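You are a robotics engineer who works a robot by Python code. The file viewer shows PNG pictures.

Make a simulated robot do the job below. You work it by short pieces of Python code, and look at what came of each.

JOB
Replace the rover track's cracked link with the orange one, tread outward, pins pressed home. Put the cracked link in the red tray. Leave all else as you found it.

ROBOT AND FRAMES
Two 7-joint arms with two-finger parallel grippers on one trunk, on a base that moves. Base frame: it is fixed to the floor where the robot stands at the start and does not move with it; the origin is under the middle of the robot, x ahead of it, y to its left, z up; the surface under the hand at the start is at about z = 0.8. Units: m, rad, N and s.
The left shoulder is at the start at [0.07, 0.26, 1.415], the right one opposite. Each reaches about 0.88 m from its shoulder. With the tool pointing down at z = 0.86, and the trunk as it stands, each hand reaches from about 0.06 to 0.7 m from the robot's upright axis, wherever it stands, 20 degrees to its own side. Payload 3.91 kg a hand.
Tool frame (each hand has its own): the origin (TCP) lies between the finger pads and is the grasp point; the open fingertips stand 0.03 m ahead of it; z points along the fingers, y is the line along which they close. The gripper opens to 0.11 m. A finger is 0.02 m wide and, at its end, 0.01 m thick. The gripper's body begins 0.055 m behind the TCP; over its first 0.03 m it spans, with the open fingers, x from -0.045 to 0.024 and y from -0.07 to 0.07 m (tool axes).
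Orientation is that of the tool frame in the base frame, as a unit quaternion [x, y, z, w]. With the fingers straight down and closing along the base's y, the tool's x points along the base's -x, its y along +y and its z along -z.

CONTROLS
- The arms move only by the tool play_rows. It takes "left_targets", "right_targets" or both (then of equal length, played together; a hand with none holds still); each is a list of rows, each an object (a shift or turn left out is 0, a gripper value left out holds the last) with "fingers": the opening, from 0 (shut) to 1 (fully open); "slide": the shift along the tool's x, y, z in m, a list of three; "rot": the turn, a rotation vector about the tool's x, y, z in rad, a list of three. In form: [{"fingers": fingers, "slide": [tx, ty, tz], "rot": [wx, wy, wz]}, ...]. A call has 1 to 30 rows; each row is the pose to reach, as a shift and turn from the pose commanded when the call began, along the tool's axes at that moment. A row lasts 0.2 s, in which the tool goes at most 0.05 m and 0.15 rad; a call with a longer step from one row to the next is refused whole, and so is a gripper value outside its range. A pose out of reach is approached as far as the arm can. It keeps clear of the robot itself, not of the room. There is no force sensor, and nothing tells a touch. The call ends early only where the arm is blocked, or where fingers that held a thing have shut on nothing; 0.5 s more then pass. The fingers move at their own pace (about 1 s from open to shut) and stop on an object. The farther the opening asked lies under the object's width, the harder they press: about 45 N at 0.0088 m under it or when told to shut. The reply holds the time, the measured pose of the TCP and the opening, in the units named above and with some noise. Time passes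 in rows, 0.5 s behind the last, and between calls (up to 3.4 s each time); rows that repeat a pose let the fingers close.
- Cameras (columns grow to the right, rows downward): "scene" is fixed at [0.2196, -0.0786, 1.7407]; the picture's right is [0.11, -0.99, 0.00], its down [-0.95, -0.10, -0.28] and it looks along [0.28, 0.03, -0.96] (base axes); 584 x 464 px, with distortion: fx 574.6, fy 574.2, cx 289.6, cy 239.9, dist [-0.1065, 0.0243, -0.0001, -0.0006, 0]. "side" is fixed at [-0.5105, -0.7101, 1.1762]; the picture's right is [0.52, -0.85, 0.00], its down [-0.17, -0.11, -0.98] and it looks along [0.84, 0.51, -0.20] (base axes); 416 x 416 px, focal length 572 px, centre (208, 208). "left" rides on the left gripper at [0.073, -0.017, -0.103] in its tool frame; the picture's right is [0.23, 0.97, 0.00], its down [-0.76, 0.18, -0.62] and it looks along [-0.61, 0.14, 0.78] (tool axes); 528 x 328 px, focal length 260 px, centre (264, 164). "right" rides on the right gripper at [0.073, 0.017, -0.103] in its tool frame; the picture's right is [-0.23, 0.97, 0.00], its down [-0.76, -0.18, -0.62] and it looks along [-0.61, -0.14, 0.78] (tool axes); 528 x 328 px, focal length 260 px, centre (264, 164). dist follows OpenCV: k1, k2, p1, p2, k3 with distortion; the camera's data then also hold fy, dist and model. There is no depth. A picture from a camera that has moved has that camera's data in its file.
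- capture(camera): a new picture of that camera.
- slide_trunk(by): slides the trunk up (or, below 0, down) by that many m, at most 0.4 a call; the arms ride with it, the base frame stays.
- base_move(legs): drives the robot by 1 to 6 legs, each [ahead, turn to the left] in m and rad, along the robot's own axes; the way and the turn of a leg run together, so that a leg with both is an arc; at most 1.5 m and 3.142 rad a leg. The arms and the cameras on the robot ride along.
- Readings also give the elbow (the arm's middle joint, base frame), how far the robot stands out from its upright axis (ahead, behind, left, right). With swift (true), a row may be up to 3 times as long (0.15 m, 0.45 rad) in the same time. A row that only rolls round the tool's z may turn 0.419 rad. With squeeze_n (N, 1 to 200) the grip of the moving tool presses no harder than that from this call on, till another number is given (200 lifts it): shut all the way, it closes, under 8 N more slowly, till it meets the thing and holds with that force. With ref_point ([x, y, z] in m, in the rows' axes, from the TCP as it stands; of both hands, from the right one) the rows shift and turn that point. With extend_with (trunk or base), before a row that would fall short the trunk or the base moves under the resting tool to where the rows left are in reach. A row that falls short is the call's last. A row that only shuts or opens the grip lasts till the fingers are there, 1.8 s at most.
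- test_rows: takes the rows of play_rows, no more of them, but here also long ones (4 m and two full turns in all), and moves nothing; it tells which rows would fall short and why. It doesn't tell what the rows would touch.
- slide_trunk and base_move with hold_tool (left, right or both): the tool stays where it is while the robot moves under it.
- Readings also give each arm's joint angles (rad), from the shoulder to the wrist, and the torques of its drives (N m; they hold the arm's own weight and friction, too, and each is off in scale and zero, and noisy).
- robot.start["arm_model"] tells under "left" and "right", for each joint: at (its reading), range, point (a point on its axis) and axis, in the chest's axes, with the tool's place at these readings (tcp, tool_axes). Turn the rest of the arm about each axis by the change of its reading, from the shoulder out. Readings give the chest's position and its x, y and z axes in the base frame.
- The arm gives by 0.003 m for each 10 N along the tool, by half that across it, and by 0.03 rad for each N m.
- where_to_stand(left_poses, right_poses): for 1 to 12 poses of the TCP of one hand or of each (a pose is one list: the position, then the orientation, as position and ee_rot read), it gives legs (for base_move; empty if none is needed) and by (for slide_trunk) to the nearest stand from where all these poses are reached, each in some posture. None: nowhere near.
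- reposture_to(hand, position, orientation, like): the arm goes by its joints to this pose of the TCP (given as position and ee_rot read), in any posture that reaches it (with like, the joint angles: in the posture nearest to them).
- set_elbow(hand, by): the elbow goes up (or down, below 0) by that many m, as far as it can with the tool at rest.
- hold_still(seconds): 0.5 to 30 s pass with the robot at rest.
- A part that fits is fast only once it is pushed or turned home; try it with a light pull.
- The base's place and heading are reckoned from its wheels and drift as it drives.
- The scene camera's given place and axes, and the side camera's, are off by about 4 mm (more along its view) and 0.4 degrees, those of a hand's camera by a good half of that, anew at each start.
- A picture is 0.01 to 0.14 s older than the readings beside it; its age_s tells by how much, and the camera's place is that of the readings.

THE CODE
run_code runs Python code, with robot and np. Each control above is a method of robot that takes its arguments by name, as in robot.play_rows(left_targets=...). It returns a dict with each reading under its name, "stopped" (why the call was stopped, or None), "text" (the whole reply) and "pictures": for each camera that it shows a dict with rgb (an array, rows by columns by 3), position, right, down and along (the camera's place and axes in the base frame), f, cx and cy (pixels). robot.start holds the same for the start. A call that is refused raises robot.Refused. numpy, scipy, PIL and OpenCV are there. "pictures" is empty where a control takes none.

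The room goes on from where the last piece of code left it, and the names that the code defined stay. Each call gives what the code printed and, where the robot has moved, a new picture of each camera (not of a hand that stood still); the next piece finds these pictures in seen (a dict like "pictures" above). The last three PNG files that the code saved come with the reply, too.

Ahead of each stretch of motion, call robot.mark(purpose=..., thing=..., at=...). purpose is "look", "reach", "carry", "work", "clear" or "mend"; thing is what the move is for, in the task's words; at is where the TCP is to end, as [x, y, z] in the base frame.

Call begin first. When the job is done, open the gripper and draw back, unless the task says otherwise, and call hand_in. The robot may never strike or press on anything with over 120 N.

Request:
begin()

```text
The code runs in /workdir/runs/start0.
t: 0.0
left_position: [0.626, 0.0933, 1.0548]
left_ee_rot: [0.0, 1.0, 0.0, 0.001]
left_opening: 0.1102
left_joint angles: [0.731, -0.195, -0.227, 1.194, 0.024, -1.946, 0.276]
left_joint torques: [18.93, -2.55, 0.07, 6.67, -0.14, 0.14, 0.07]
left_elbow: [0.337, 0.1806, 1.1603]
right_position: [0.5057, -0.387, 1.034]
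right_ee_rot: [0.001, 1.0, 0.0, 0.001]
right_opening: 0.1102
right_joint angles: [1.229, 0.867, -1.419, 1.593, -1.459, -0.222, 2.269]
right_joint torques: [17.44, 4.05, 6.14, 0.46, 0.04, 0.02, -0.01]
right_elbow: [0.3244, -0.5287, 1.3298]
trunk travel left (down, up): [-0.925, 0.015]
robot x, y, heading: [-0.0005, -0.0008, 0.001]
stands out: [0.673, 0.284, 0.327, 0.604]
chest position: [0.0005, -0.0001, 1.4151]
chest axes: [[1.0, 0.0, -0.0002], [0.0, 1.0, 0.0002], [0.0002, -0.0002, 1.0]]
at 0 s; pictures: scene, right, left, side
```

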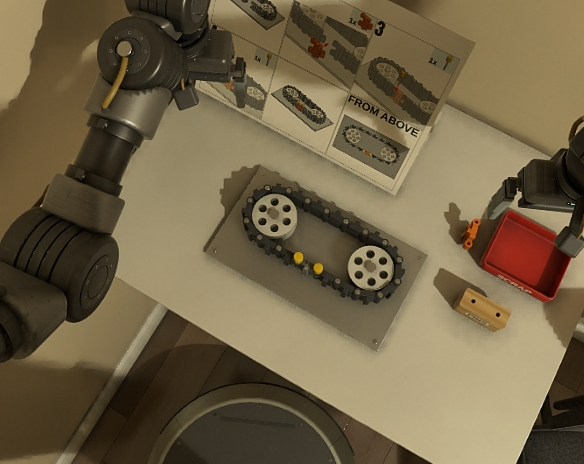

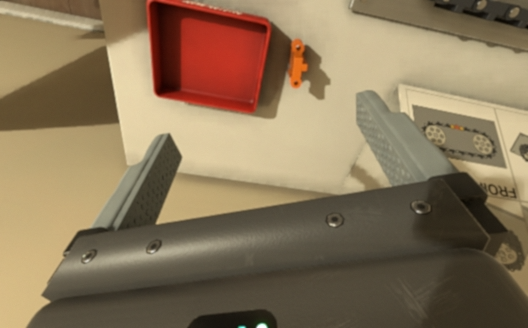

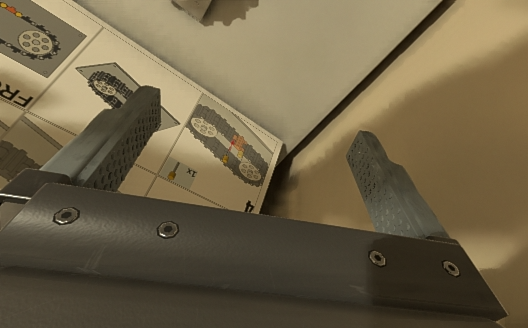

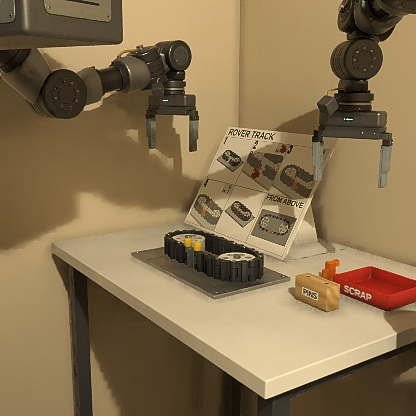

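```python
from PIL import Image
import cv2
print(robot.start.keys())
P=robot.start['pictures']
for k,v in P.items():
    print(k,{a:(b if a!='rgb' else b.shape) for a,b in v.items()})
def crop(p,x0,y0,x1,y1,s,name):
    im=Image.fromarray(p['rgb'] if isinstance(p,dict) else p).crop((x0,y0,x1,y1))
    im=im.resize((int(im.width*s),int(im.height*s)),Image.BICUBIC); im.save(name)
crop(P['scene'],190,0,490,210,4,'a.png')
crop(P['scene'],200,150,440,360,5,'b.png')
crop(P['side'],120,110,416,330,4,'c.png')
print(robot.start['arm_model'])
```

```text
dict_keys(['stopped', 'text', 't', 'left_position', 'left_ee_rot', 'left_opening', 'left_joint angles', 'left_joint torques', 'left_elbow', 'right_position', 'right_ee_rot', 'right_opening', 'right_joint angles', 'right_joint torques', 'right_elbow', 'trunk travel left (down, up)', 'robot x, y, heading', 'stands out', 'chest position', 'chest axes', 'pictures', 'arm_model'])
scene {'position': array([ 0.2196, -0.0786,  1.7407]), 'right': array([ 0.1076, -0.9942,  0.    ]), 'down': array([-0.9543, -0.1033, -0.2803]), 'along': array([ 0.2787,  0.0302, -0.9599]), 'f': 574.6, 'cx': 289.6, 'cy': 239.9, 'fy': 574.2, 'dist': array([-1.065e-01,  2.430e-02, -1.000e-04, -6.000e-04,  0.000e+00]), 'model': 'radial', 'age_s': 0.06, 'rgb': (464, 584, 3)}
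right {'position': array([ 0.4343, -0.3701,  1.1339]), 'right': array([0.2268, 0.9739, 0.0017]), 'down': array([ 0.7613, -0.1784,  0.6234]), 'along': array([ 0.6074, -0.1401, -0.7819]), 'f': 260.3, 'cx': 264.0, 'cy': 164.0, 'age_s': 0.031, 'rgb': (328, 528, 3)}
left {'position': array([0.5532, 0.0755, 1.1579]), 'right': array([-0.2286,  0.9735,  0.0013]), 'down': array([0.7618, 0.1781, 0.6228]), 'along': array([ 0.6062,  0.1434, -0.7823]), 'f': 260.3, 'cx': 264.0, 'cy': 164.0, 'age_s': 0.022, 'rgb': (328, 528, 3)}
side {'position': array([-0.5105, -0.7101,  1.1762]), 'right': array([ 0.5206, -0.8538,  0.    ]), 'down': array([-0.1741, -0.1062, -0.979 ]), 'along': array([ 0.8359,  0.5097, -0.2039]), 'f': 571.5, 'cx': 208.0, 'cy': 208.0, 'age_s': 0.074, 'rgb': (416, 416, 3)}
{'left': {'at': [0.73112, -0.196, -0.22672, 1.19363, 0.02478, -1.94587, 0.27524], 'range': [[-1.15192, 2.96706], [-0.40143, 2.56563], [-2.56563, 2.56563], [0.03491, 2.51327], [-1.46608, 1.46608], [-2.00713, 2.00713], [-3.00197, 3.00197]], 'point': [[0.0697, 0.1881, 0.0001], [0.0697, 0.2604, 0.0], [0.1441, 0.2383, -0.0828], [0.3392, 0.1799, -0.255], [0.5563, 0.1126, -0.1988], [0.6257, 0.093, -0.1704], [0.6257, 0.093, -0.2254]], 'axis': [[0.0, -1.0, 0.0002], [0.7443, 0.0001, 0.6679], [-0.6551, 0.1948, 0.73], [-0.294, -0.9558, -0.0088], [-0.3527, 0.1, 0.9304], [-0.2719, -0.9623, 0.0003], [-0.0002, 0.0004, 1.0]], 'slides': [False, False, False, False, False, False, False], 'tcp': [0.6258, 0.0929, -0.3604], 'tool_axes': [[-1.0, 0.0002, -0.0002], [0.0002, 1.0, -0.0004], [0.0002, -0.0004, -1.0]]}, 'right': {'at': [1.22801, 0.86795, -1.41948, 1.59383, -1.45997, -0.22201, 2.2684], 'range': [[-1.15192, 2.96706], [-0.40143, 2.56563], [-2.56563, 2.56563], [0.03491, 2.51327], [-1.46608, 1.46608], [-2.00713, 2.00713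], [-3.00197, 3.00197]], 'point': [[0.0697, -0.1875, 0.0001], [0.0697, -0.2599, 0.0001], [0.1388, -0.3465, -0.0245], [0.3237, -0.5288, -0.0854], [0.5165, -0.3996, -0.1169], [0.5056, -0.3865, -0.1926], [0.5057, -0.3865, -0.2476]], 'axis': [[0.0, -1.0, 0.0002], [-0.3359, -0.0002, -0.9419], [0.6089, -0.763, -0.217], [0.2237, -0.0973, 0.9698], [0.6263, -0.748, -0.2195], [0.767, 0.6417, 0.0015], [0.0016, 0.0005, -1.0]], 'slides': [False, False, False, False, False, False, False], 'tcp': [0.5059, -0.3864, -0.3826], 'tool_axes': [[-1.0, 0.0009, -0.0016], [0.0009, 1.0, 0.0005], [0.0016, 0.0005, -1.0]]}}
at 0 s; pictures: a.png, b.png, c.png
```

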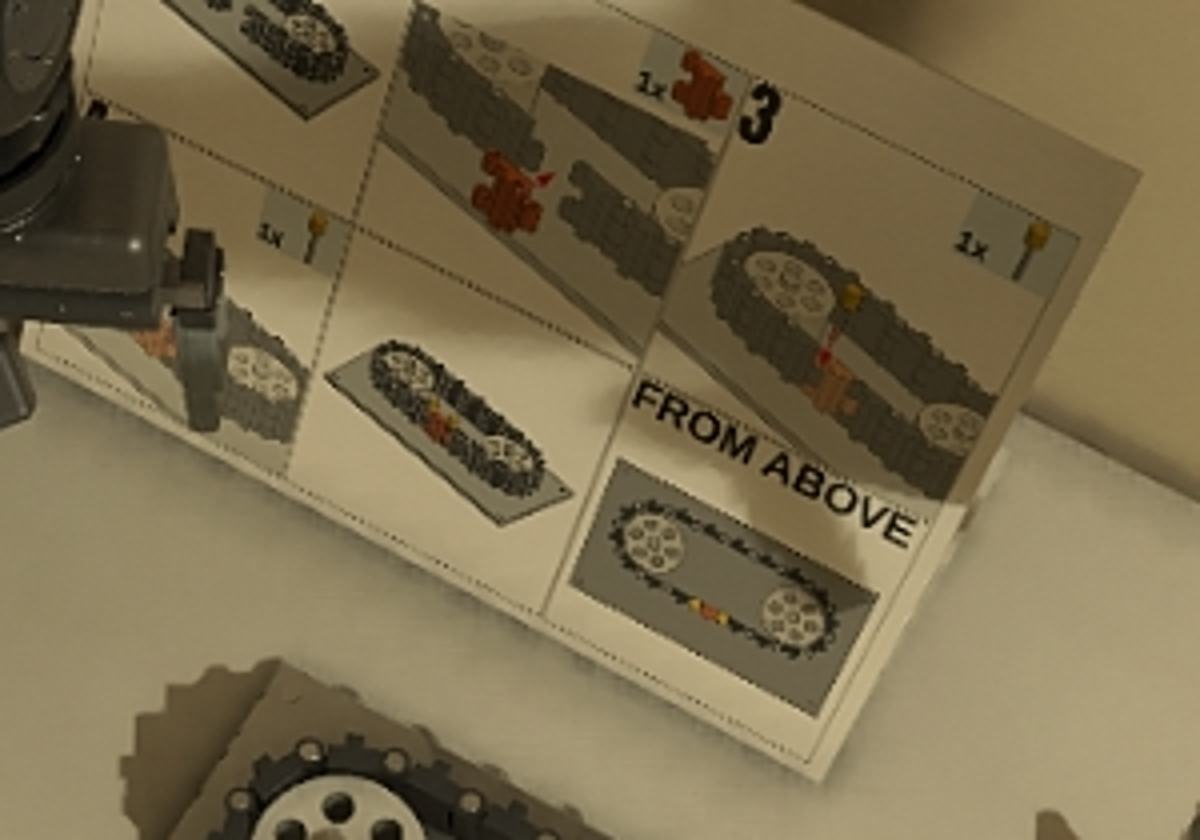

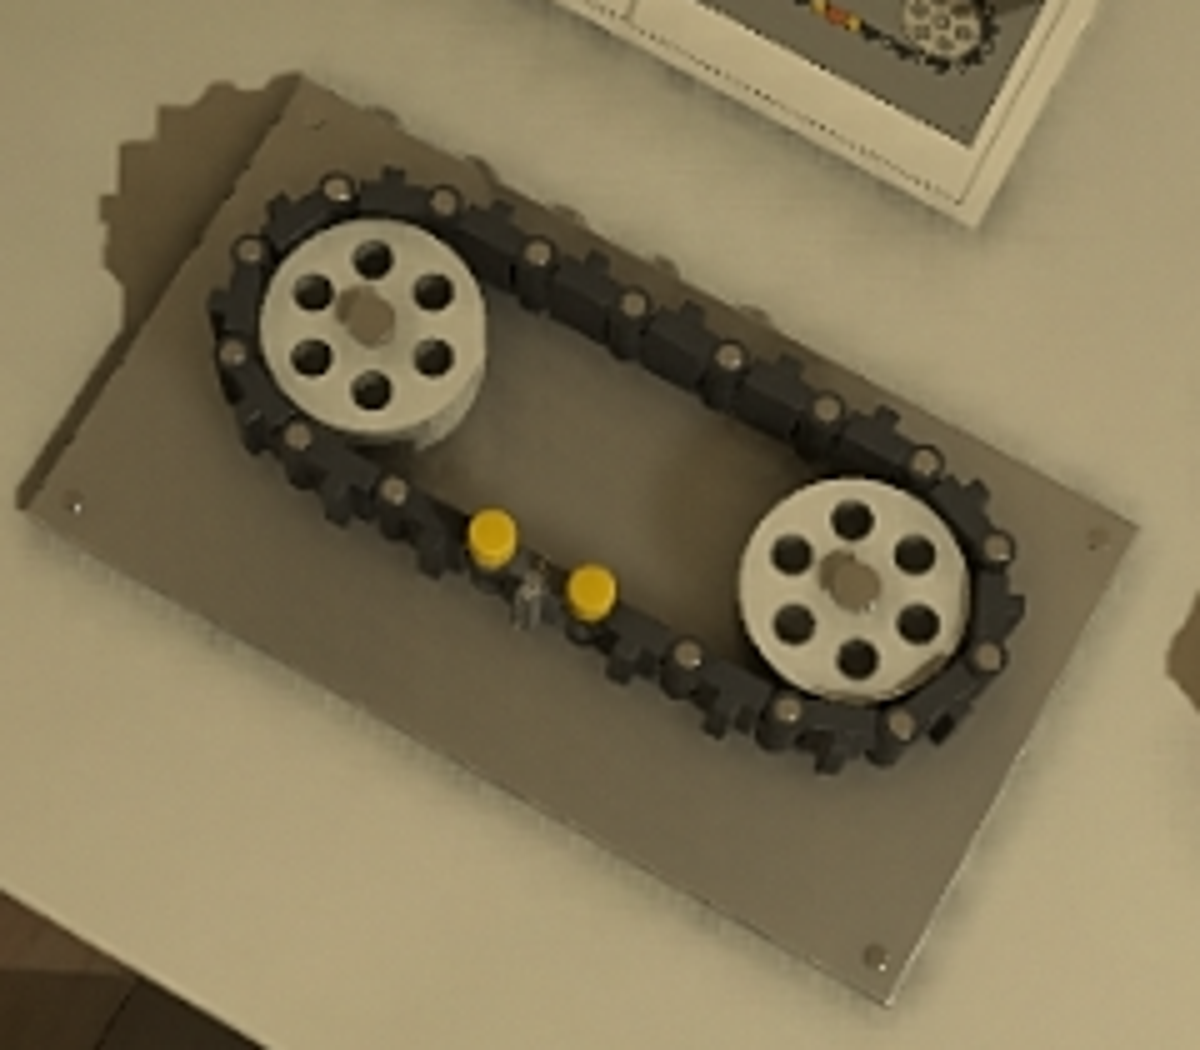

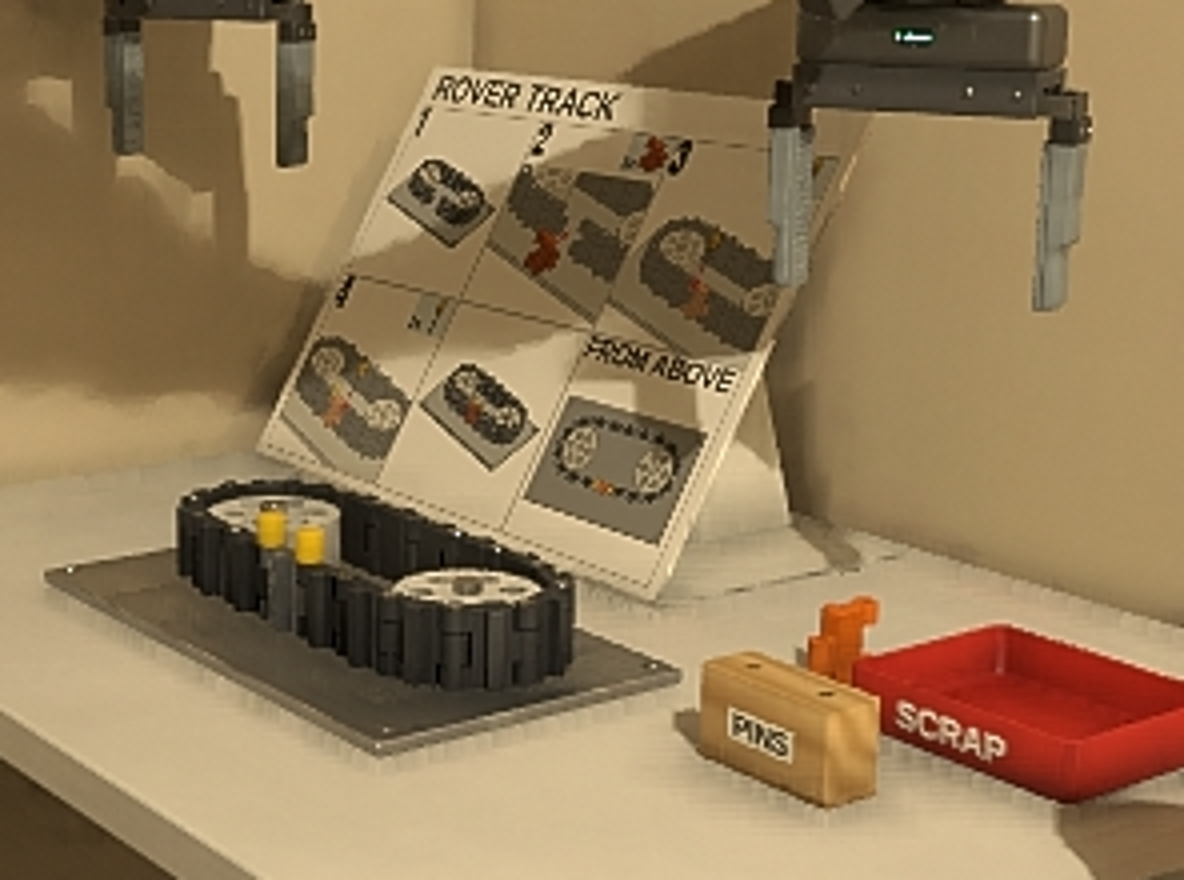

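```python
def avg(cam,n=8):
    ims=[];p=None
    for i in range(n):
        r=robot.capture(camera=cam); p=r['pictures'][cam]; ims.append(p['rgb'].astype(float))
    p=dict(p); p['rgb']=np.clip(np.mean(ims,0)+.5,0,255).astype(np.uint8); p['t']=r.get('t')
    return p
S0=avg('scene');D0=avg('side');R0=avg('right');L0=avg('left')
print(S0['t'],L0['t'])
def crop(p,x0,y0,x1,y1,s,name,gain=1.0,gamma=1.0,grid=0):
    a=(p['rgb'] if isinstance(p,dict) else p)[y0:y1,x0:x1].astype(float)/255
    a=np.clip((a*gain),0,1)**gamma
    a=(a*255).astype(np.uint8)
    a=cv2.resize(a,None,fx=s,fy=s,interpolation=cv2.INTER_CUBIC)
    if grid:
        for x in range((x0//grid+1)*grid,x1,grid):
            X=int((x-x0+.5)*s); cv2.line(a,(X,0),(X,8),(0,255,255),1); cv2.putText(a,str(x),(X-12,20),0,.4,(0,255,255),1)
        for y in range((y0//grid+1)*grid,y1,grid):
            Y=int((y-y0+.5)*s); cv2.line(a,(0,Y),(8,Y),(0,255,255),1); cv2.putText(a,str(y),(10,Y+4),0,.4,(0,255,255),1)
    Image.fromarray(a).save(name); return a
crop(S0,275,235,345,295,15,'a.png',1.3,.7,10)
crop(D0,160,220,230,280,15,'b.png',1.3,.7,10)
crop(R0,265,25,345,105,12,'c.png',1,1,10)
```

```text
None None
at 0 s; pictures: a.png, b.png, c.png
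```

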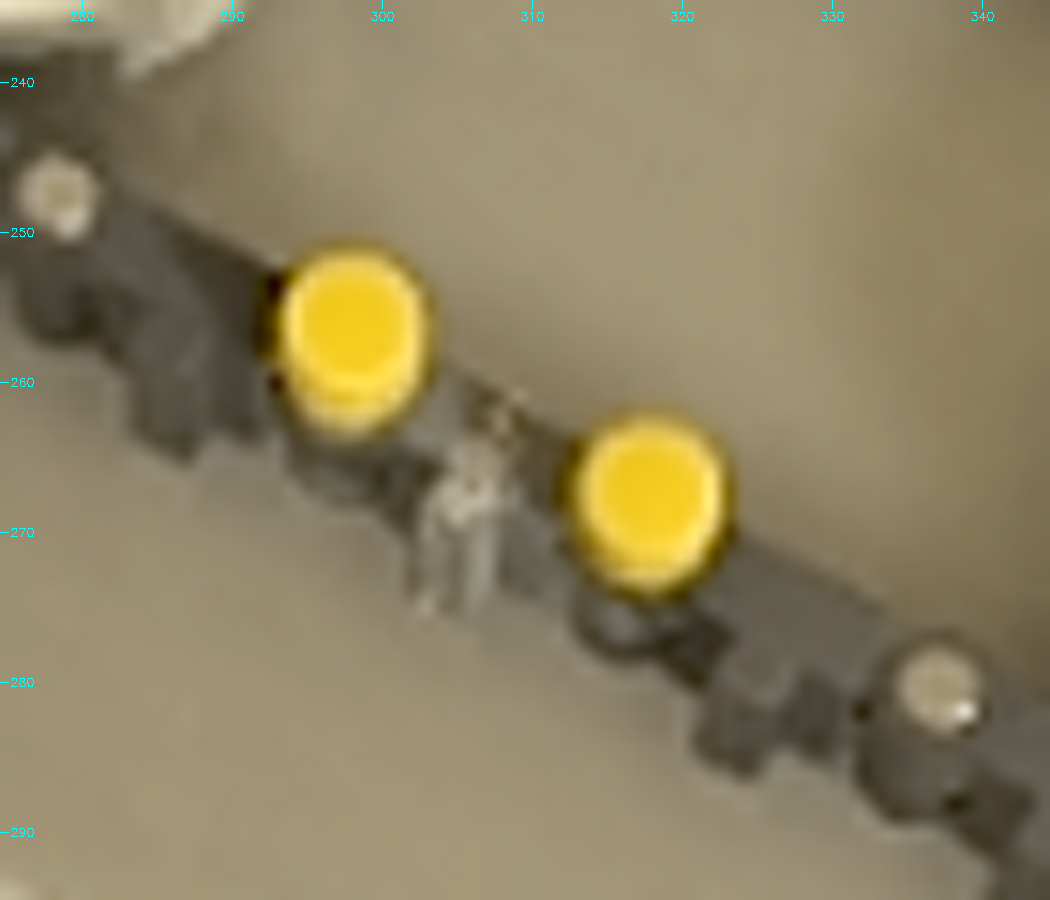

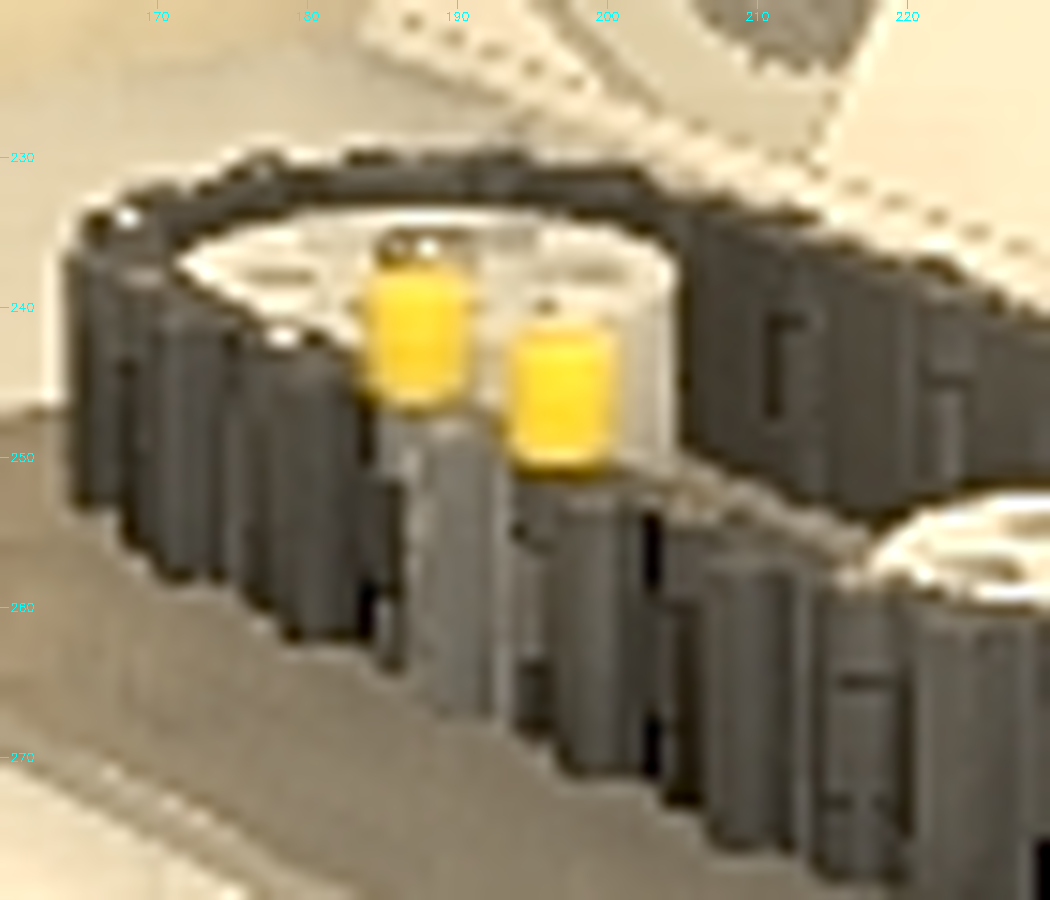

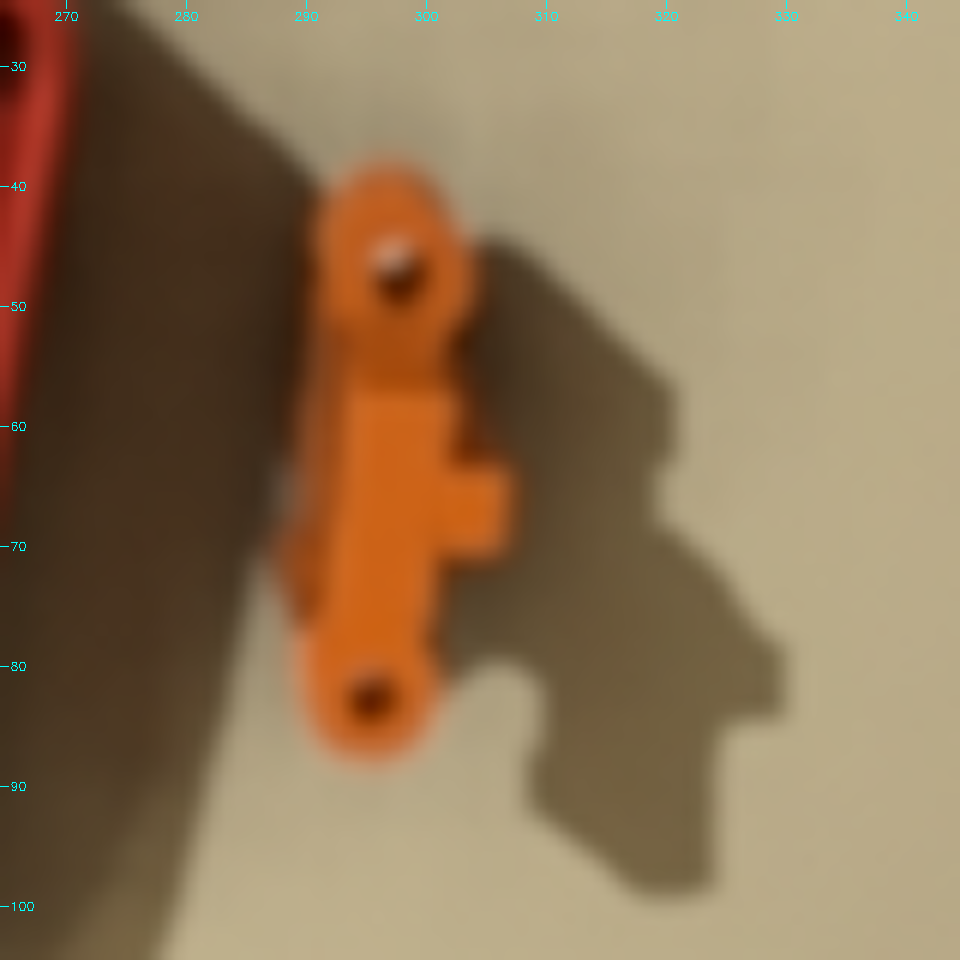

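```python
crop(S0,445,205,525,340,8,'a.png',1.1,.9,10)
crop(D0,285,250,365,320,13,'b.png',1.1,.9,10)
crop(R0,330,0,528,180,6,'c.png',1.1,.8,10)
```

```text
at 0 s; pictures: a.png, b.png, c.png
```

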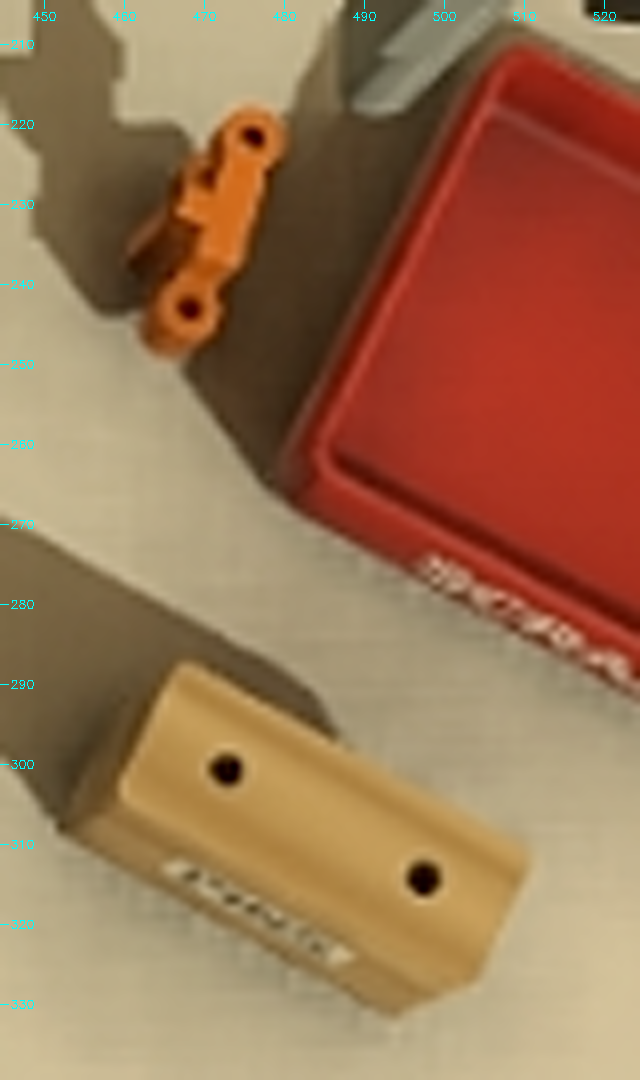

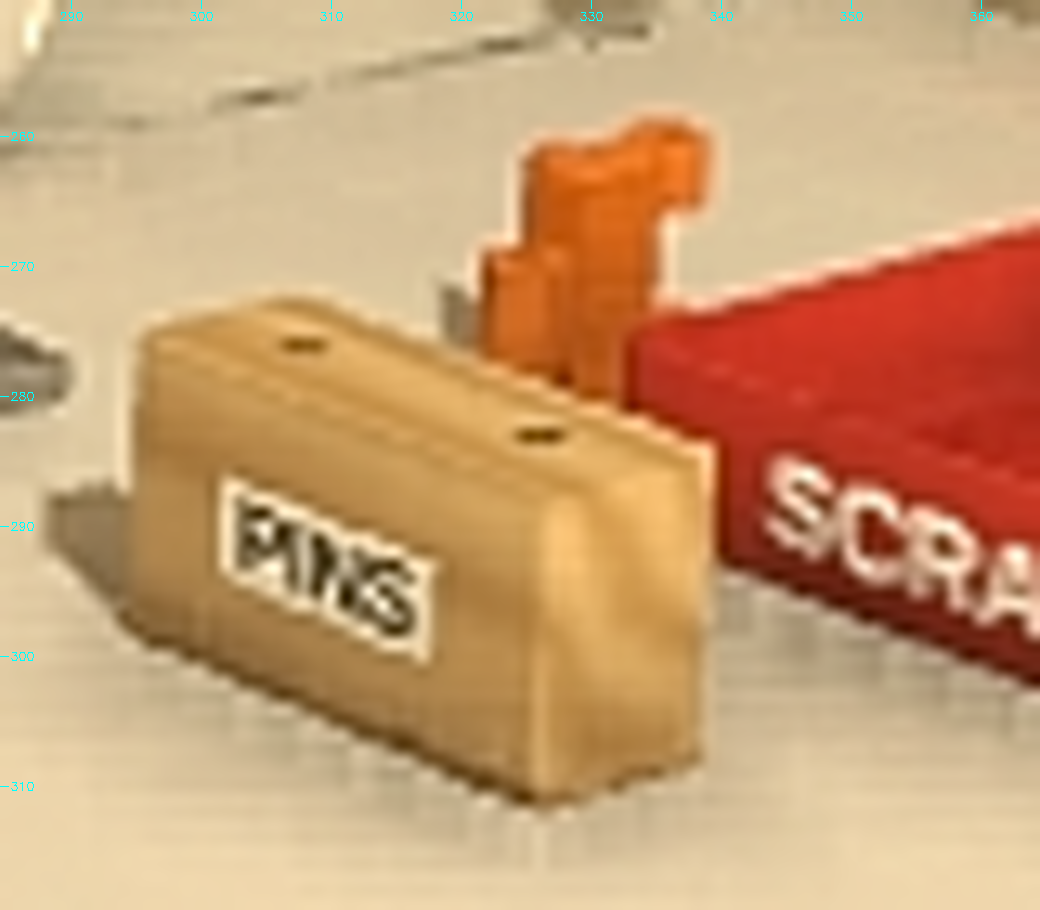

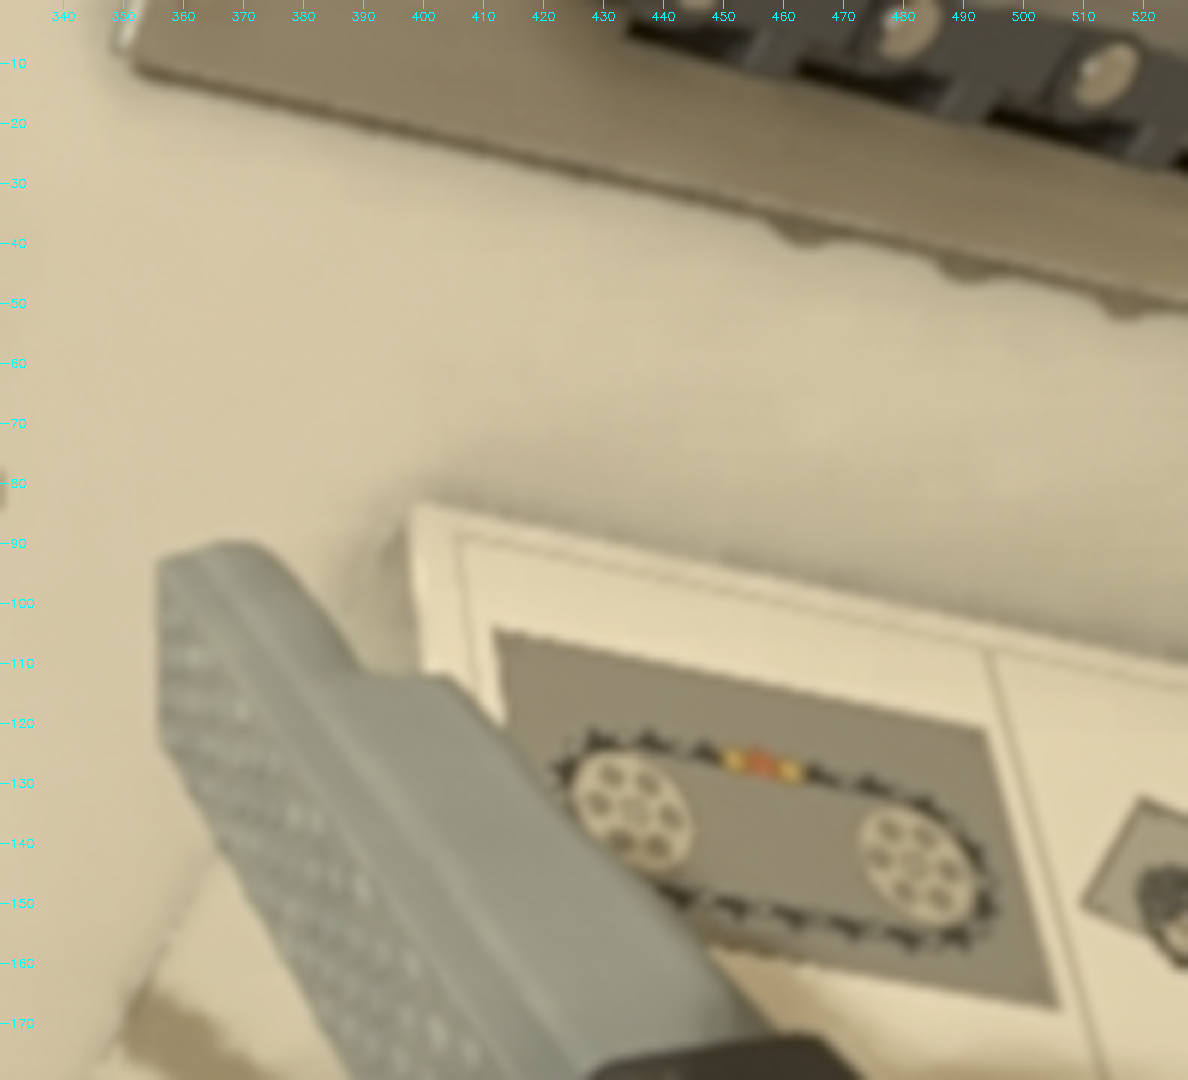

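```python
from scipy.spatial.transform import Rotation as Rot
from scipy.optimize import least_squares
np.set_printoptions(precision=4,suppress=True,linewidth=150)
def Rc(p): return np.stack([p['right'],p['down'],p['along']],1)
def ray(p,uv):
    K=np.array([[p['f'],0,p['cx']],[0,p.get('fy',p['f']),p['cy']],[0,0,1.]])
    if 'dist' in p:
        x,y=cv2.undistortPoints(np.array([[uv]],float),K,np.array(p['dist'],float))[0,0]
    else: x,y=(uv[0]-p['cx'])/p['f'],(uv[1]-p['cy'])/p['f']
    d=Rc(p)@np.array([x,y,1.]); return np.array(p['position']),d/np.linalg.norm(d)
def proj(p,X):
    X=np.asarray(X,float); q=(X-p['position'])@Rc(p)
    x=q[...,0]/q[...,2];y=q[...,1]/q[...,2]
    if 'dist' in p:
        k1,k2,p1,p2,k3=p['dist']; r2=x*x+y*y; f=1+k1*r2+k2*r2*r2
        x,y=x*f+2*p1*x*y+p2*(r2+2*x*x), y*f+p1*(r2+2*y*y)+2*p2*x*y
    return np.stack([p['cx']+p['f']*x,p['cy']+p.get('fy',p['f'])*y],-1)
def atz(p,uv,z):
    o,d=ray(p,uv); return o+d*(z-o[2])/d[2]
def tri(*obs):
    A=np.zeros((3,3));b=np.zeros(3)
    for p,uv in obs:
        o,d=ray(p,uv);M=np.eye(3)-np.outer(d,d);A+=M;b+=M@o
    X=np.linalg.solve(A,b)
    return X,[np.round(proj(p,X)-uv,1) for p,uv in obs]
print('pinA top',tri((S0,(298,256.1)),(D0,(187.3,238))))
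print('pinB top',tri((S0,(317.9,267.3)),(D0,(197,241.8))))
print('hole1',tri((S0,(472.8,300.7)),(D0,(308,276))))
print('hole2',tri((S0,(497.4,314.3)),(D0,(326.1,283))))
print('orange fork',tri((S0,(476.2,221.5)),(D0,(335.8,259.4))),tri((S0,(476.2,221.5)),(R0,(295.5,82.7))))
print('orange mid',tri((S0,(468.2,243.1)),(D0,(324.8,269))),tri((S0,(468.2,243.1)),(R0,(297.6,47.5))))
print('plate corner near right',tri((S0,(377.6,350)),(D0,(215,295))))
print('plate corner near left',tri((S0,(205,251.5)),(D0,(131.5,252))))
print('plate corner far right',tri((S0,(427.5,255.2)),(D0,(289.5,277.5))))
print('table corner',[atz(D0,(267,382),z) for z in (0.8,.81)])
print('sheet corner',tri((S0,(395,194.5)),(D0,(283,259.5)),(R0,(398,83))))
print('sheet top right',tri((S0,(475,43)),(D0,(338.5,138))))
```

```text
pinA top (array([ 0.4493, -0.0701,  0.8717]), [array([ 2. , -1.2]), array([-1.7,  0.2])])
pinB top (array([ 0.4349, -0.1029,  0.8714]), [array([ 2.1, -1.3]), array([-1.9,  0.3])])
hole1 (array([ 0.4114, -0.3534,  0.8488]), [array([ 1.8, -0.8]), array([-1.6,  0.5])])
hole2 (array([ 0.3934, -0.3938,  0.8483]), [array([ 1.7, -0.7]), array([-1.6,  0.5])])
orange fork (array([ 0.5464, -0.358 ,  0.845 ]), [array([ 1.9, -0.8]), array([-1.6,  0.6])]) (array([ 0.5528, -0.3594,  0.8329]), [array([ 0.5, -2.1]), array([-0.2, -3.2])])
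orange mid (array([ 0.5112, -0.3486,  0.8334]), [array([ 1.9, -0.8]), array([-1.7,  0.6])]) (array([ 0.5194, -0.3509,  0.8146]), [array([-0. , -2.3]), array([-0.9, -3.5])])
plate corner near right (array([ 0.3232, -0.2123,  0.814 ]), [array([ 1.9, -1.1]), array([-2. ,  0.3])])
plate corner near left (array([0.4553, 0.0854, 0.8168]), [array([ 2.1, -1.4]), array([-1.9,  0.1])])
plate corner far right (array([ 0.4892, -0.2855,  0.8116]), [array([ 1.5, -0.8]), array([-1.4,  0.4])])
table corner [array([ 0.1165, -0.4184,  0.8   ]), array([ 0.0999, -0.4262,  0.81  ])]
sheet corner (array([ 0.5947, -0.2269,  0.8099]), [array([ 2.7, -1.6]), array([-0.2,  1.2]), array([ 3.9, -2. ])])
sheet top right (array([ 0.7311, -0.2886,  1.0668]), [array([ 3.4, -1.6]), array([-2.1,  1.1])])
at 0 s; pictures: none, as the robot has not moved
```

```python
for i in range(4):
    r=robot.capture(camera='right'); p=r['pictures']['right']
    print({k:v for k,v in r.items() if k!='pictures'}); print(repr(p['position'].tolist()),p['right'].tolist(),p['along'],p['age_s'],p['rgb'].mean())
print(robot.start['right_position'],robot.start['right_ee_rot'],robot.start['right_joint angles'])
print([a for a in dir(robot) if not a.startswith('_')])
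a=robot.capture(camera='right')['pictures']['right']['rgb'].astype(float);b=robot.capture(camera='right')['pictures']['right']['rgb'].astype(float)
print((a-b).std())
crop(R0,0,0,528,328,2.5,'a.png',1,1,20);crop(L0,0,0,528,328,2.5,'b.png',1.2,.8,20)
crop(L0,150,80,290,210,8,'c.png',1.2,.8,20)
```

```text
{'stopped': None, 'text': 'taken', 'taken': ''}
[0.4343, -0.3701, 1.1339] [0.2268, 0.9739, 0.0017] [ 0.6074 -0.1401 -0.7819] 0.031 103.34064925166297
{'stopped': None, 'text': 'taken', 'taken': ''}
[0.4343, -0.3701, 1.1339] [0.2268, 0.9739, 0.0017] [ 0.6074 -0.1401 -0.7819] 0.031 103.04362604705592
{'stopped': None, 'text': 'taken', 'taken': ''}
[0.4343, -0.3701, 1.1339] [0.2268, 0.9739, 0.0017] [ 0.6074 -0.1401 -0.7819] 0.031 104.3318859324957
{'stopped': None, 'text': 'taken', 'taken': ''}
[0.4343, -0.3701, 1.1339] [0.2268, 0.9739, 0.0017] [ 0.6074 -0.1401 -0.7819] 0.031 103.75035415126878
[0.5057, -0.387, 1.034] [0.001, 1.0, 0.0, 0.001] [1.229, 0.867, -1.419, 1.593, -1.459, -0.222, 2.269]
['Refused', 'start']
1.3516131743642197
at 0 s; pictures: a.png, b.png, c.png
```

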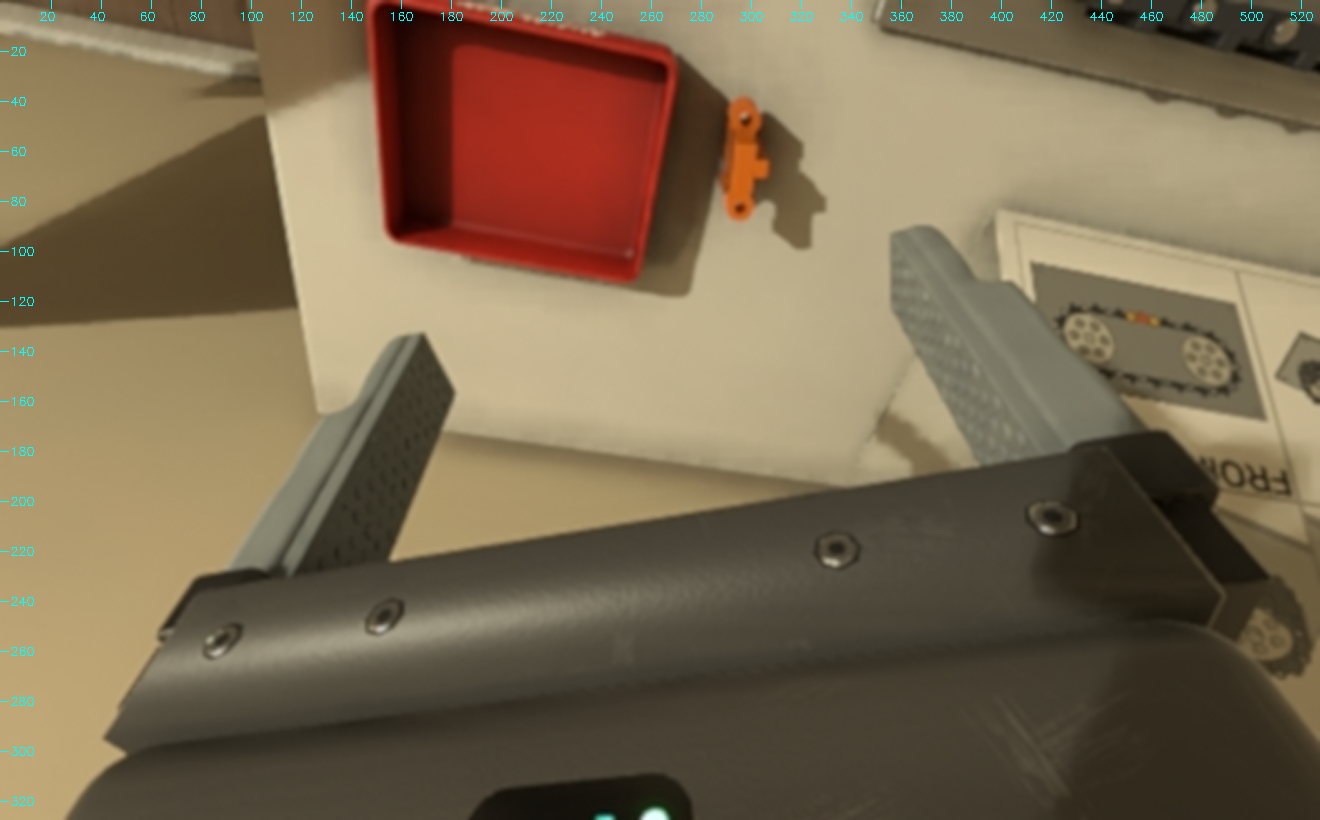

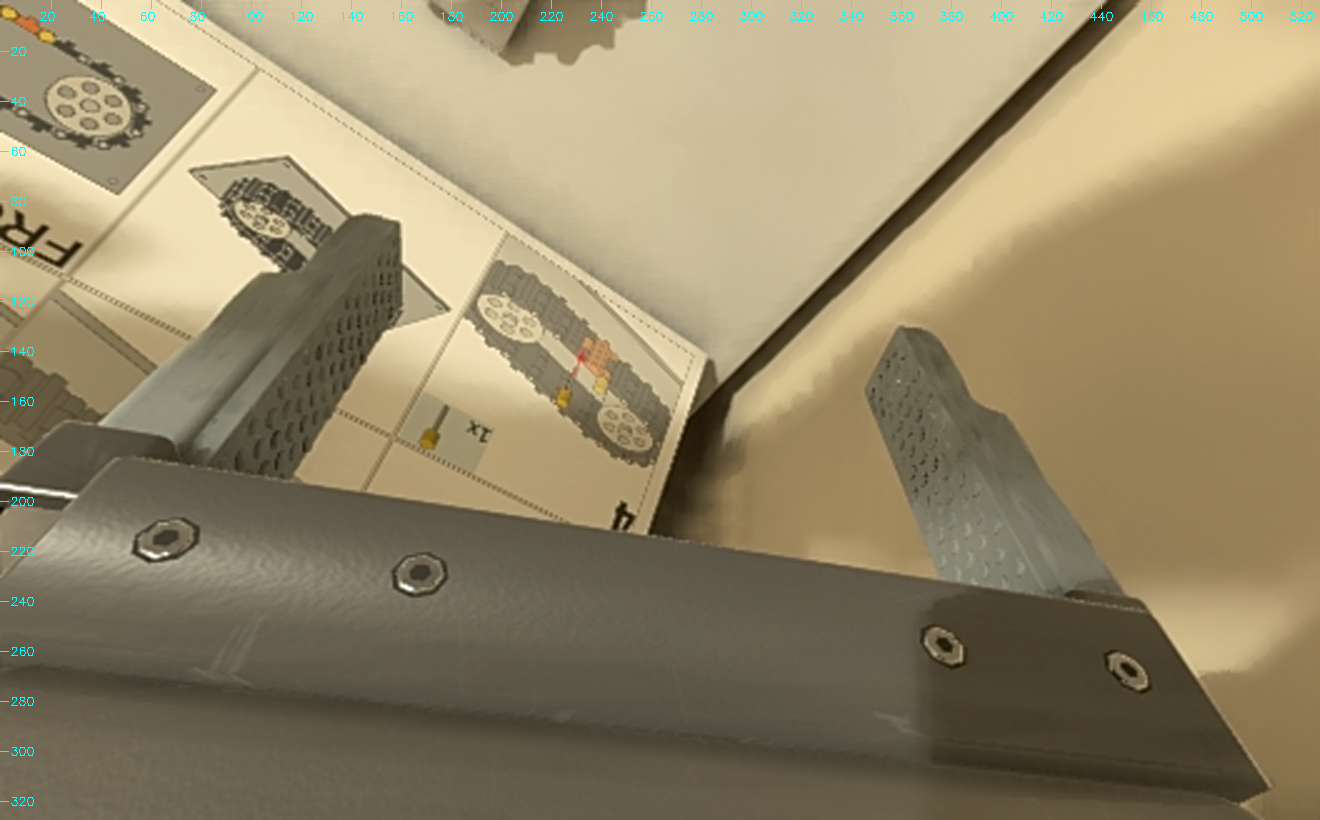

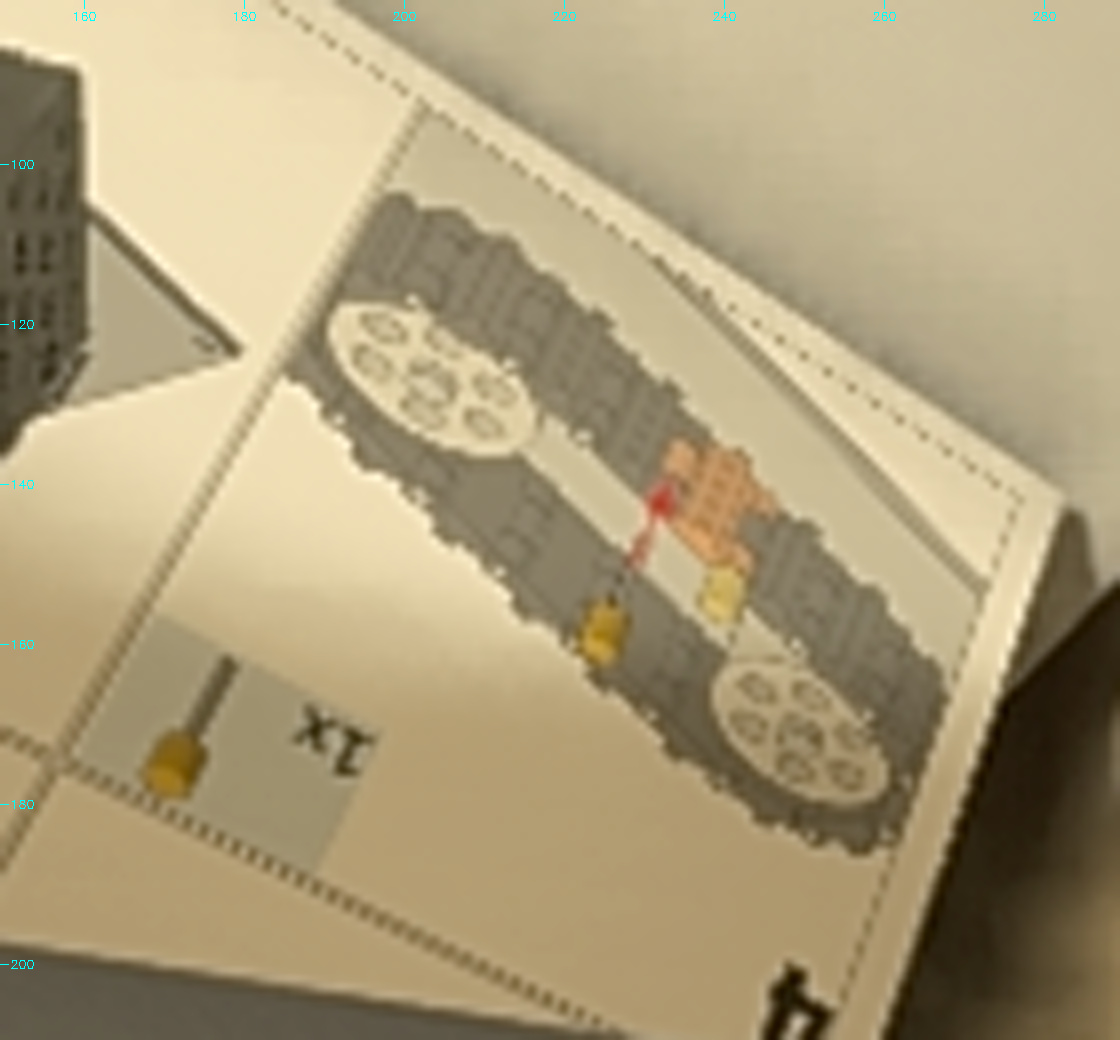

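```python
st=robot.start
for h,p in (('right',R0),('left',L0)):
    Rt=Rot.from_quat(st[h+'_ee_rot']).as_matrix()
    print(h,Rt.T@Rc(p), Rt.T@(p['position']-st[h+'_position']))
def nomcam(h):
    s=1 if h=='right' else -1
    pos=np.array([.073,s*.017,-.103]); al=np.array([-.6068,-s*.1417,.7821]);al/=np.linalg.norm(al)
    r=np.cross([0,0,-1.],al);r/=np.linalg.norm(r); d=np.cross(al,r)
    return dict(position=pos,right=r,down=d,along=al,f=260.3,cx=264.,cy=164.)
for h in ('right','left'):
    c=nomcam(h);print(c)
    for y in(-.055,.055):
        for x in (.01,-.01): print(h,x,y,proj(c,[x,y,.03]))
a=np.hstack([crop(R0,130,115,200,185,8,'a.png',1,.8,10),crop(R0,340,75,410,145,8,'a.png',1,.8,10)])
b=np.hstack([crop(L0,110,75,180,145,8,'a.png',1,.8,10),crop(L0,335,115,405,185,8,'a.png',1,.8,10)])
Image.fromarray(np.vstack([a,b])).save('a.png')
```

```text
right [[-0.2249 -0.7629 -0.6061]
 [ 0.9744 -0.1769 -0.1389]
 [-0.0012 -0.6219  0.7831]] [ 0.0712  0.0168 -0.1   ]
left [[ 0.2286 -0.763  -0.6046]
 [ 0.9735  0.1781  0.1434]
 [-0.0018 -0.6213  0.7835]] [ 0.0726 -0.0178 -0.1032]
{'position': array([ 0.073,  0.017, -0.103]), 'right': array([-0.2274,  0.9738,  0.    ]), 'down': array([-0.7616, -0.1779, -0.6231]), 'along': array([-0.6068, -0.1417,  0.7821]), 'f': 260.3, 'cx': 264.0, 'cy': 164.0}
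right 0.01 -0.055 [168.7479 126.2843]
right -0.01 -0.055 [182.9642 153.1557]
right 0.01 0.055 [361.6243  84.7809]
right -0.01 0.055 [361.6181 117.8438]
{'position': array([ 0.073, -0.017, -0.103]), 'right': array([0.2274, 0.9738, 0.    ]), 'down': array([-0.7616,  0.1779, -0.6231]), 'along': array([-0.6068,  0.1417,  0.7821]), 'f': 260.3, 'cx': 264.0, 'cy': 164.0}
left 0.01 -0.055 [166.3757  84.7809]
left -0.01 -0.055 [166.3819 117.8438]
left 0.01 0.055 [359.2521 126.2843]
left -0.01 0.055 [345.0358 153.1557]
at 0 s; pictures: a.png
```

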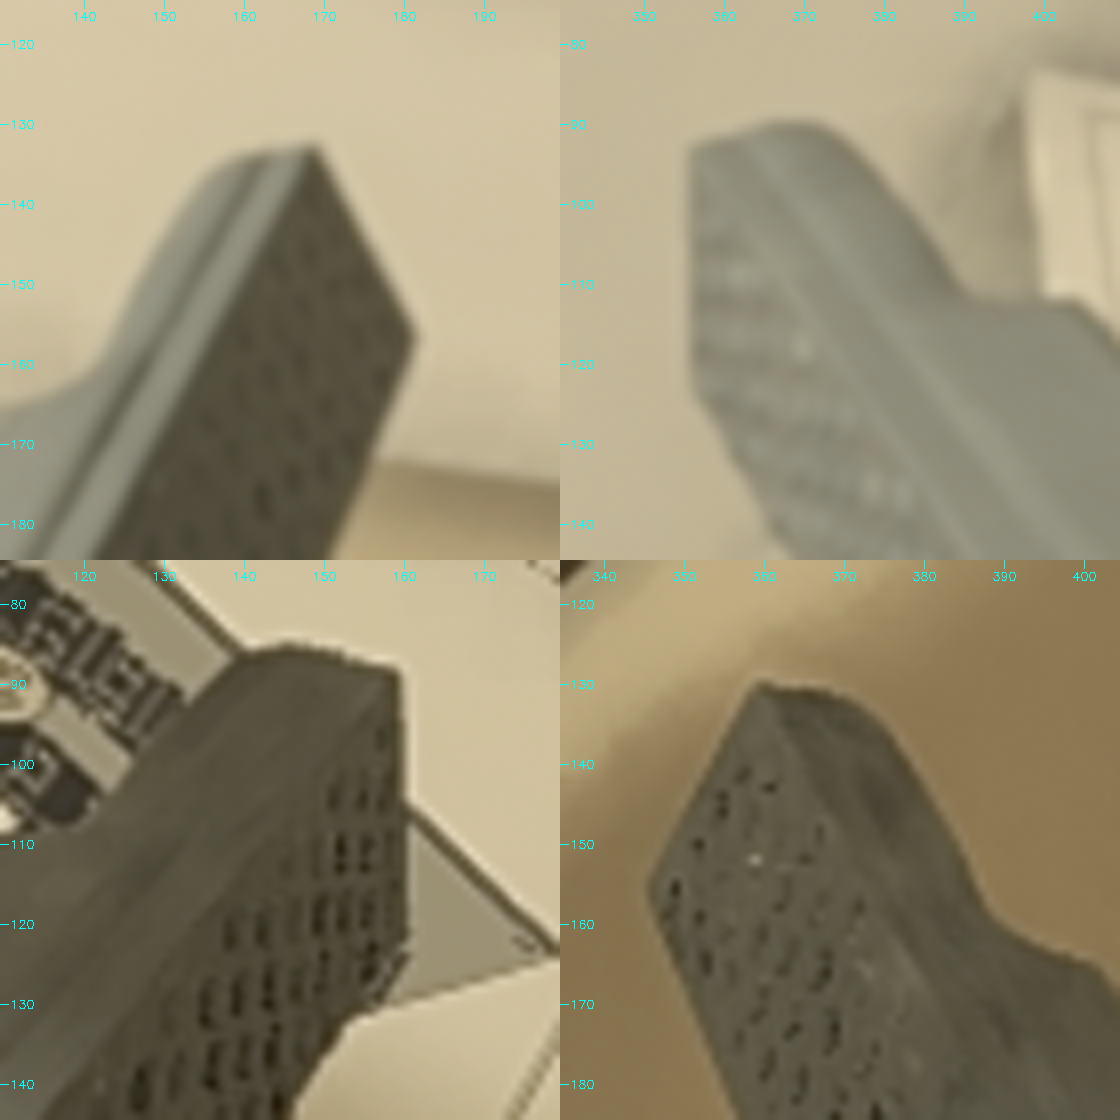

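```python
from scipy.spatial.transform import Slerp
RD=Rot.from_quat([0,1,0,0])
def yawR(deg): return Rot.from_euler('z',deg,degrees=True)*RD
cmd={'right':dict(p=np.array([.5064,-.3869,1.0322]),R=RD,g=.11),'left':dict(p=np.array([.6261,.0929,1.0548]),R=RD,g=.11)}
LOG=[]
def smoothpath(pts,rad):
    pts=[np.array(p,float) for p in pts]; out=[pts[0]]
    for i in range(1,len(pts)-1):
        a,b,c=pts[i-1:i+2]; la,lc=np.linalg.norm(b-a),np.linalg.norm(c-b)
        ra=min(rad,la*(1 if i==1 else .5)); rc=min(rad,lc*(1 if i==len(pts)-2 else .5))
        A=b+(a-b)/la*ra; C=b+(c-b)/lc*rc
        for t in np.linspace(0,1,20): out.append((1-t)**2*A+2*t*(1-t)*b+t*t*C)
    out.append(pts[-1]); out=np.array(out)
    s=np.r_[0,np.cumsum(np.linalg.norm(np.diff(out,axis=0),axis=1))]
    return out,s
def prof(n):
    t=(np.arange(n)+.5)/n; w=np.minimum(1,np.minimum(t,1-t)/.25)*.85+.15
    return np.cumsum(w)/w.sum()
def plan(h,p=None,R=None,g=None,via=(),rad=.04,n=None,v=.03,w=.11,rwin=(0,1),gwin=(0,1)):
    c=cmd[h]; p=c['p'] if p is None else np.array(p,float); R=c['R'] if R is None else R
    path,s=smoothpath([c['p'],*via,p],rad); rv=(c['R'].inv()*R).as_rotvec()
    if n is None: n=int(max(2,np.ceil(1.27*s[-1]/v),np.ceil(1.27*np.linalg.norm(rv)/(rwin[1]-rwin[0])/w)))
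    rows=[]
    for f in prof(n):
        q=np.array([np.interp(f*s[-1],s,path[:,k]) for k in range(3)]) if s[-1]>0 else p
        fr=np.clip((f-rwin[0])/(rwin[1]-rwin[0]),0,1)
        row=dict(slide=c['R'].inv().apply(q-c['p']).tolist(),rot=(rv*fr).tolist())
        if g is not None:
            fg=np.clip((f-gwin[0])/(gwin[1]-gwin[0]),0,1); row['fingers']=float(np.clip((c['g']+(g-c['g'])*fg)/.11,0,1))
        rows.append(row)
    return dict(h=h,rows=rows,p=p,R=R,g=c['g'] if g is None else g)
def show(r,hs):
    print('t',r['t'],'stopped',r['stopped'])
    for h in hs:
        e=(Rot.from_quat(r[h+'_ee_rot'])*cmd[h]['R'].inv()).as_rotvec()
        print(h,'pos',r[h+'_position'],'err mm',np.round((np.array(r[h+'_position'])-cmd[h]['p'])*1e3,1),'rot err',e,'open',r[h+'_opening'])
        print('   q',r[h+'_joint angles'],'tau',r[h+'_joint torques'],'elbow',r[h+'_elbow'])
    print('chest',r['chest position'])
def play(*plans,**kw):
    global last
    r=robot.play_rows(**{pl['h']+'_targets':pl['rows'] for pl in plans},**kw)
    for pl in plans: cmd[pl['h']]=dict(p=pl['p'].copy(),R=pl['R'],g=pl['g'])
    last=r; LOG.append((r,{h:dict(cmd[h]) for h in cmd})); show(r,[pl['h'] for pl in plans])
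    if r['stopped']: print(r['text'])
    return r
def test(*plans):
    print(robot.test_rows(**{pl['h']+'_targets':pl['rows'] for pl in plans})['text'])
a=atz(S0,(205,251.5),.81);b=atz(S0,(377.6,350),.81);print(np.degrees(np.arctan2(*(a-b)[[1,0]])))
a=atz(S0,(298,256.1),.865);b=atz(S0,(317.9,267.3),.865);print(a,b,np.degrees(np.arctan2(*(a-b)[[1,0]])),np.linalg.norm(a-b))
pr=plan('right',[.433,-.110,.96],yawR(66.3),g=.04,n=15)
pl=plan('left',[.427,.103,.96],yawR(-23.7),g=.04,n=15,via=[[.5,.1,1.04]],rad=.1)
test(pr,pl)
```

```text
66.11524243643306
[ 0.4488 -0.0671  0.865 ] [ 0.4341 -0.0999  0.865 ] 65.91205591343582 0.0360218599997836
left hand would fall short: row 3, 4, 5, 6, 7, 8, 9, 10, 11, 12, 13, 14, 15 (row 3: the arm would meet the robot's body; short by 0.004 m and 0.0 rad; another posture of the arm reaches the last pose; with extend_with the robot looks for a place from which the rows are in reach)
at 0 s; pictures: scene, side
```

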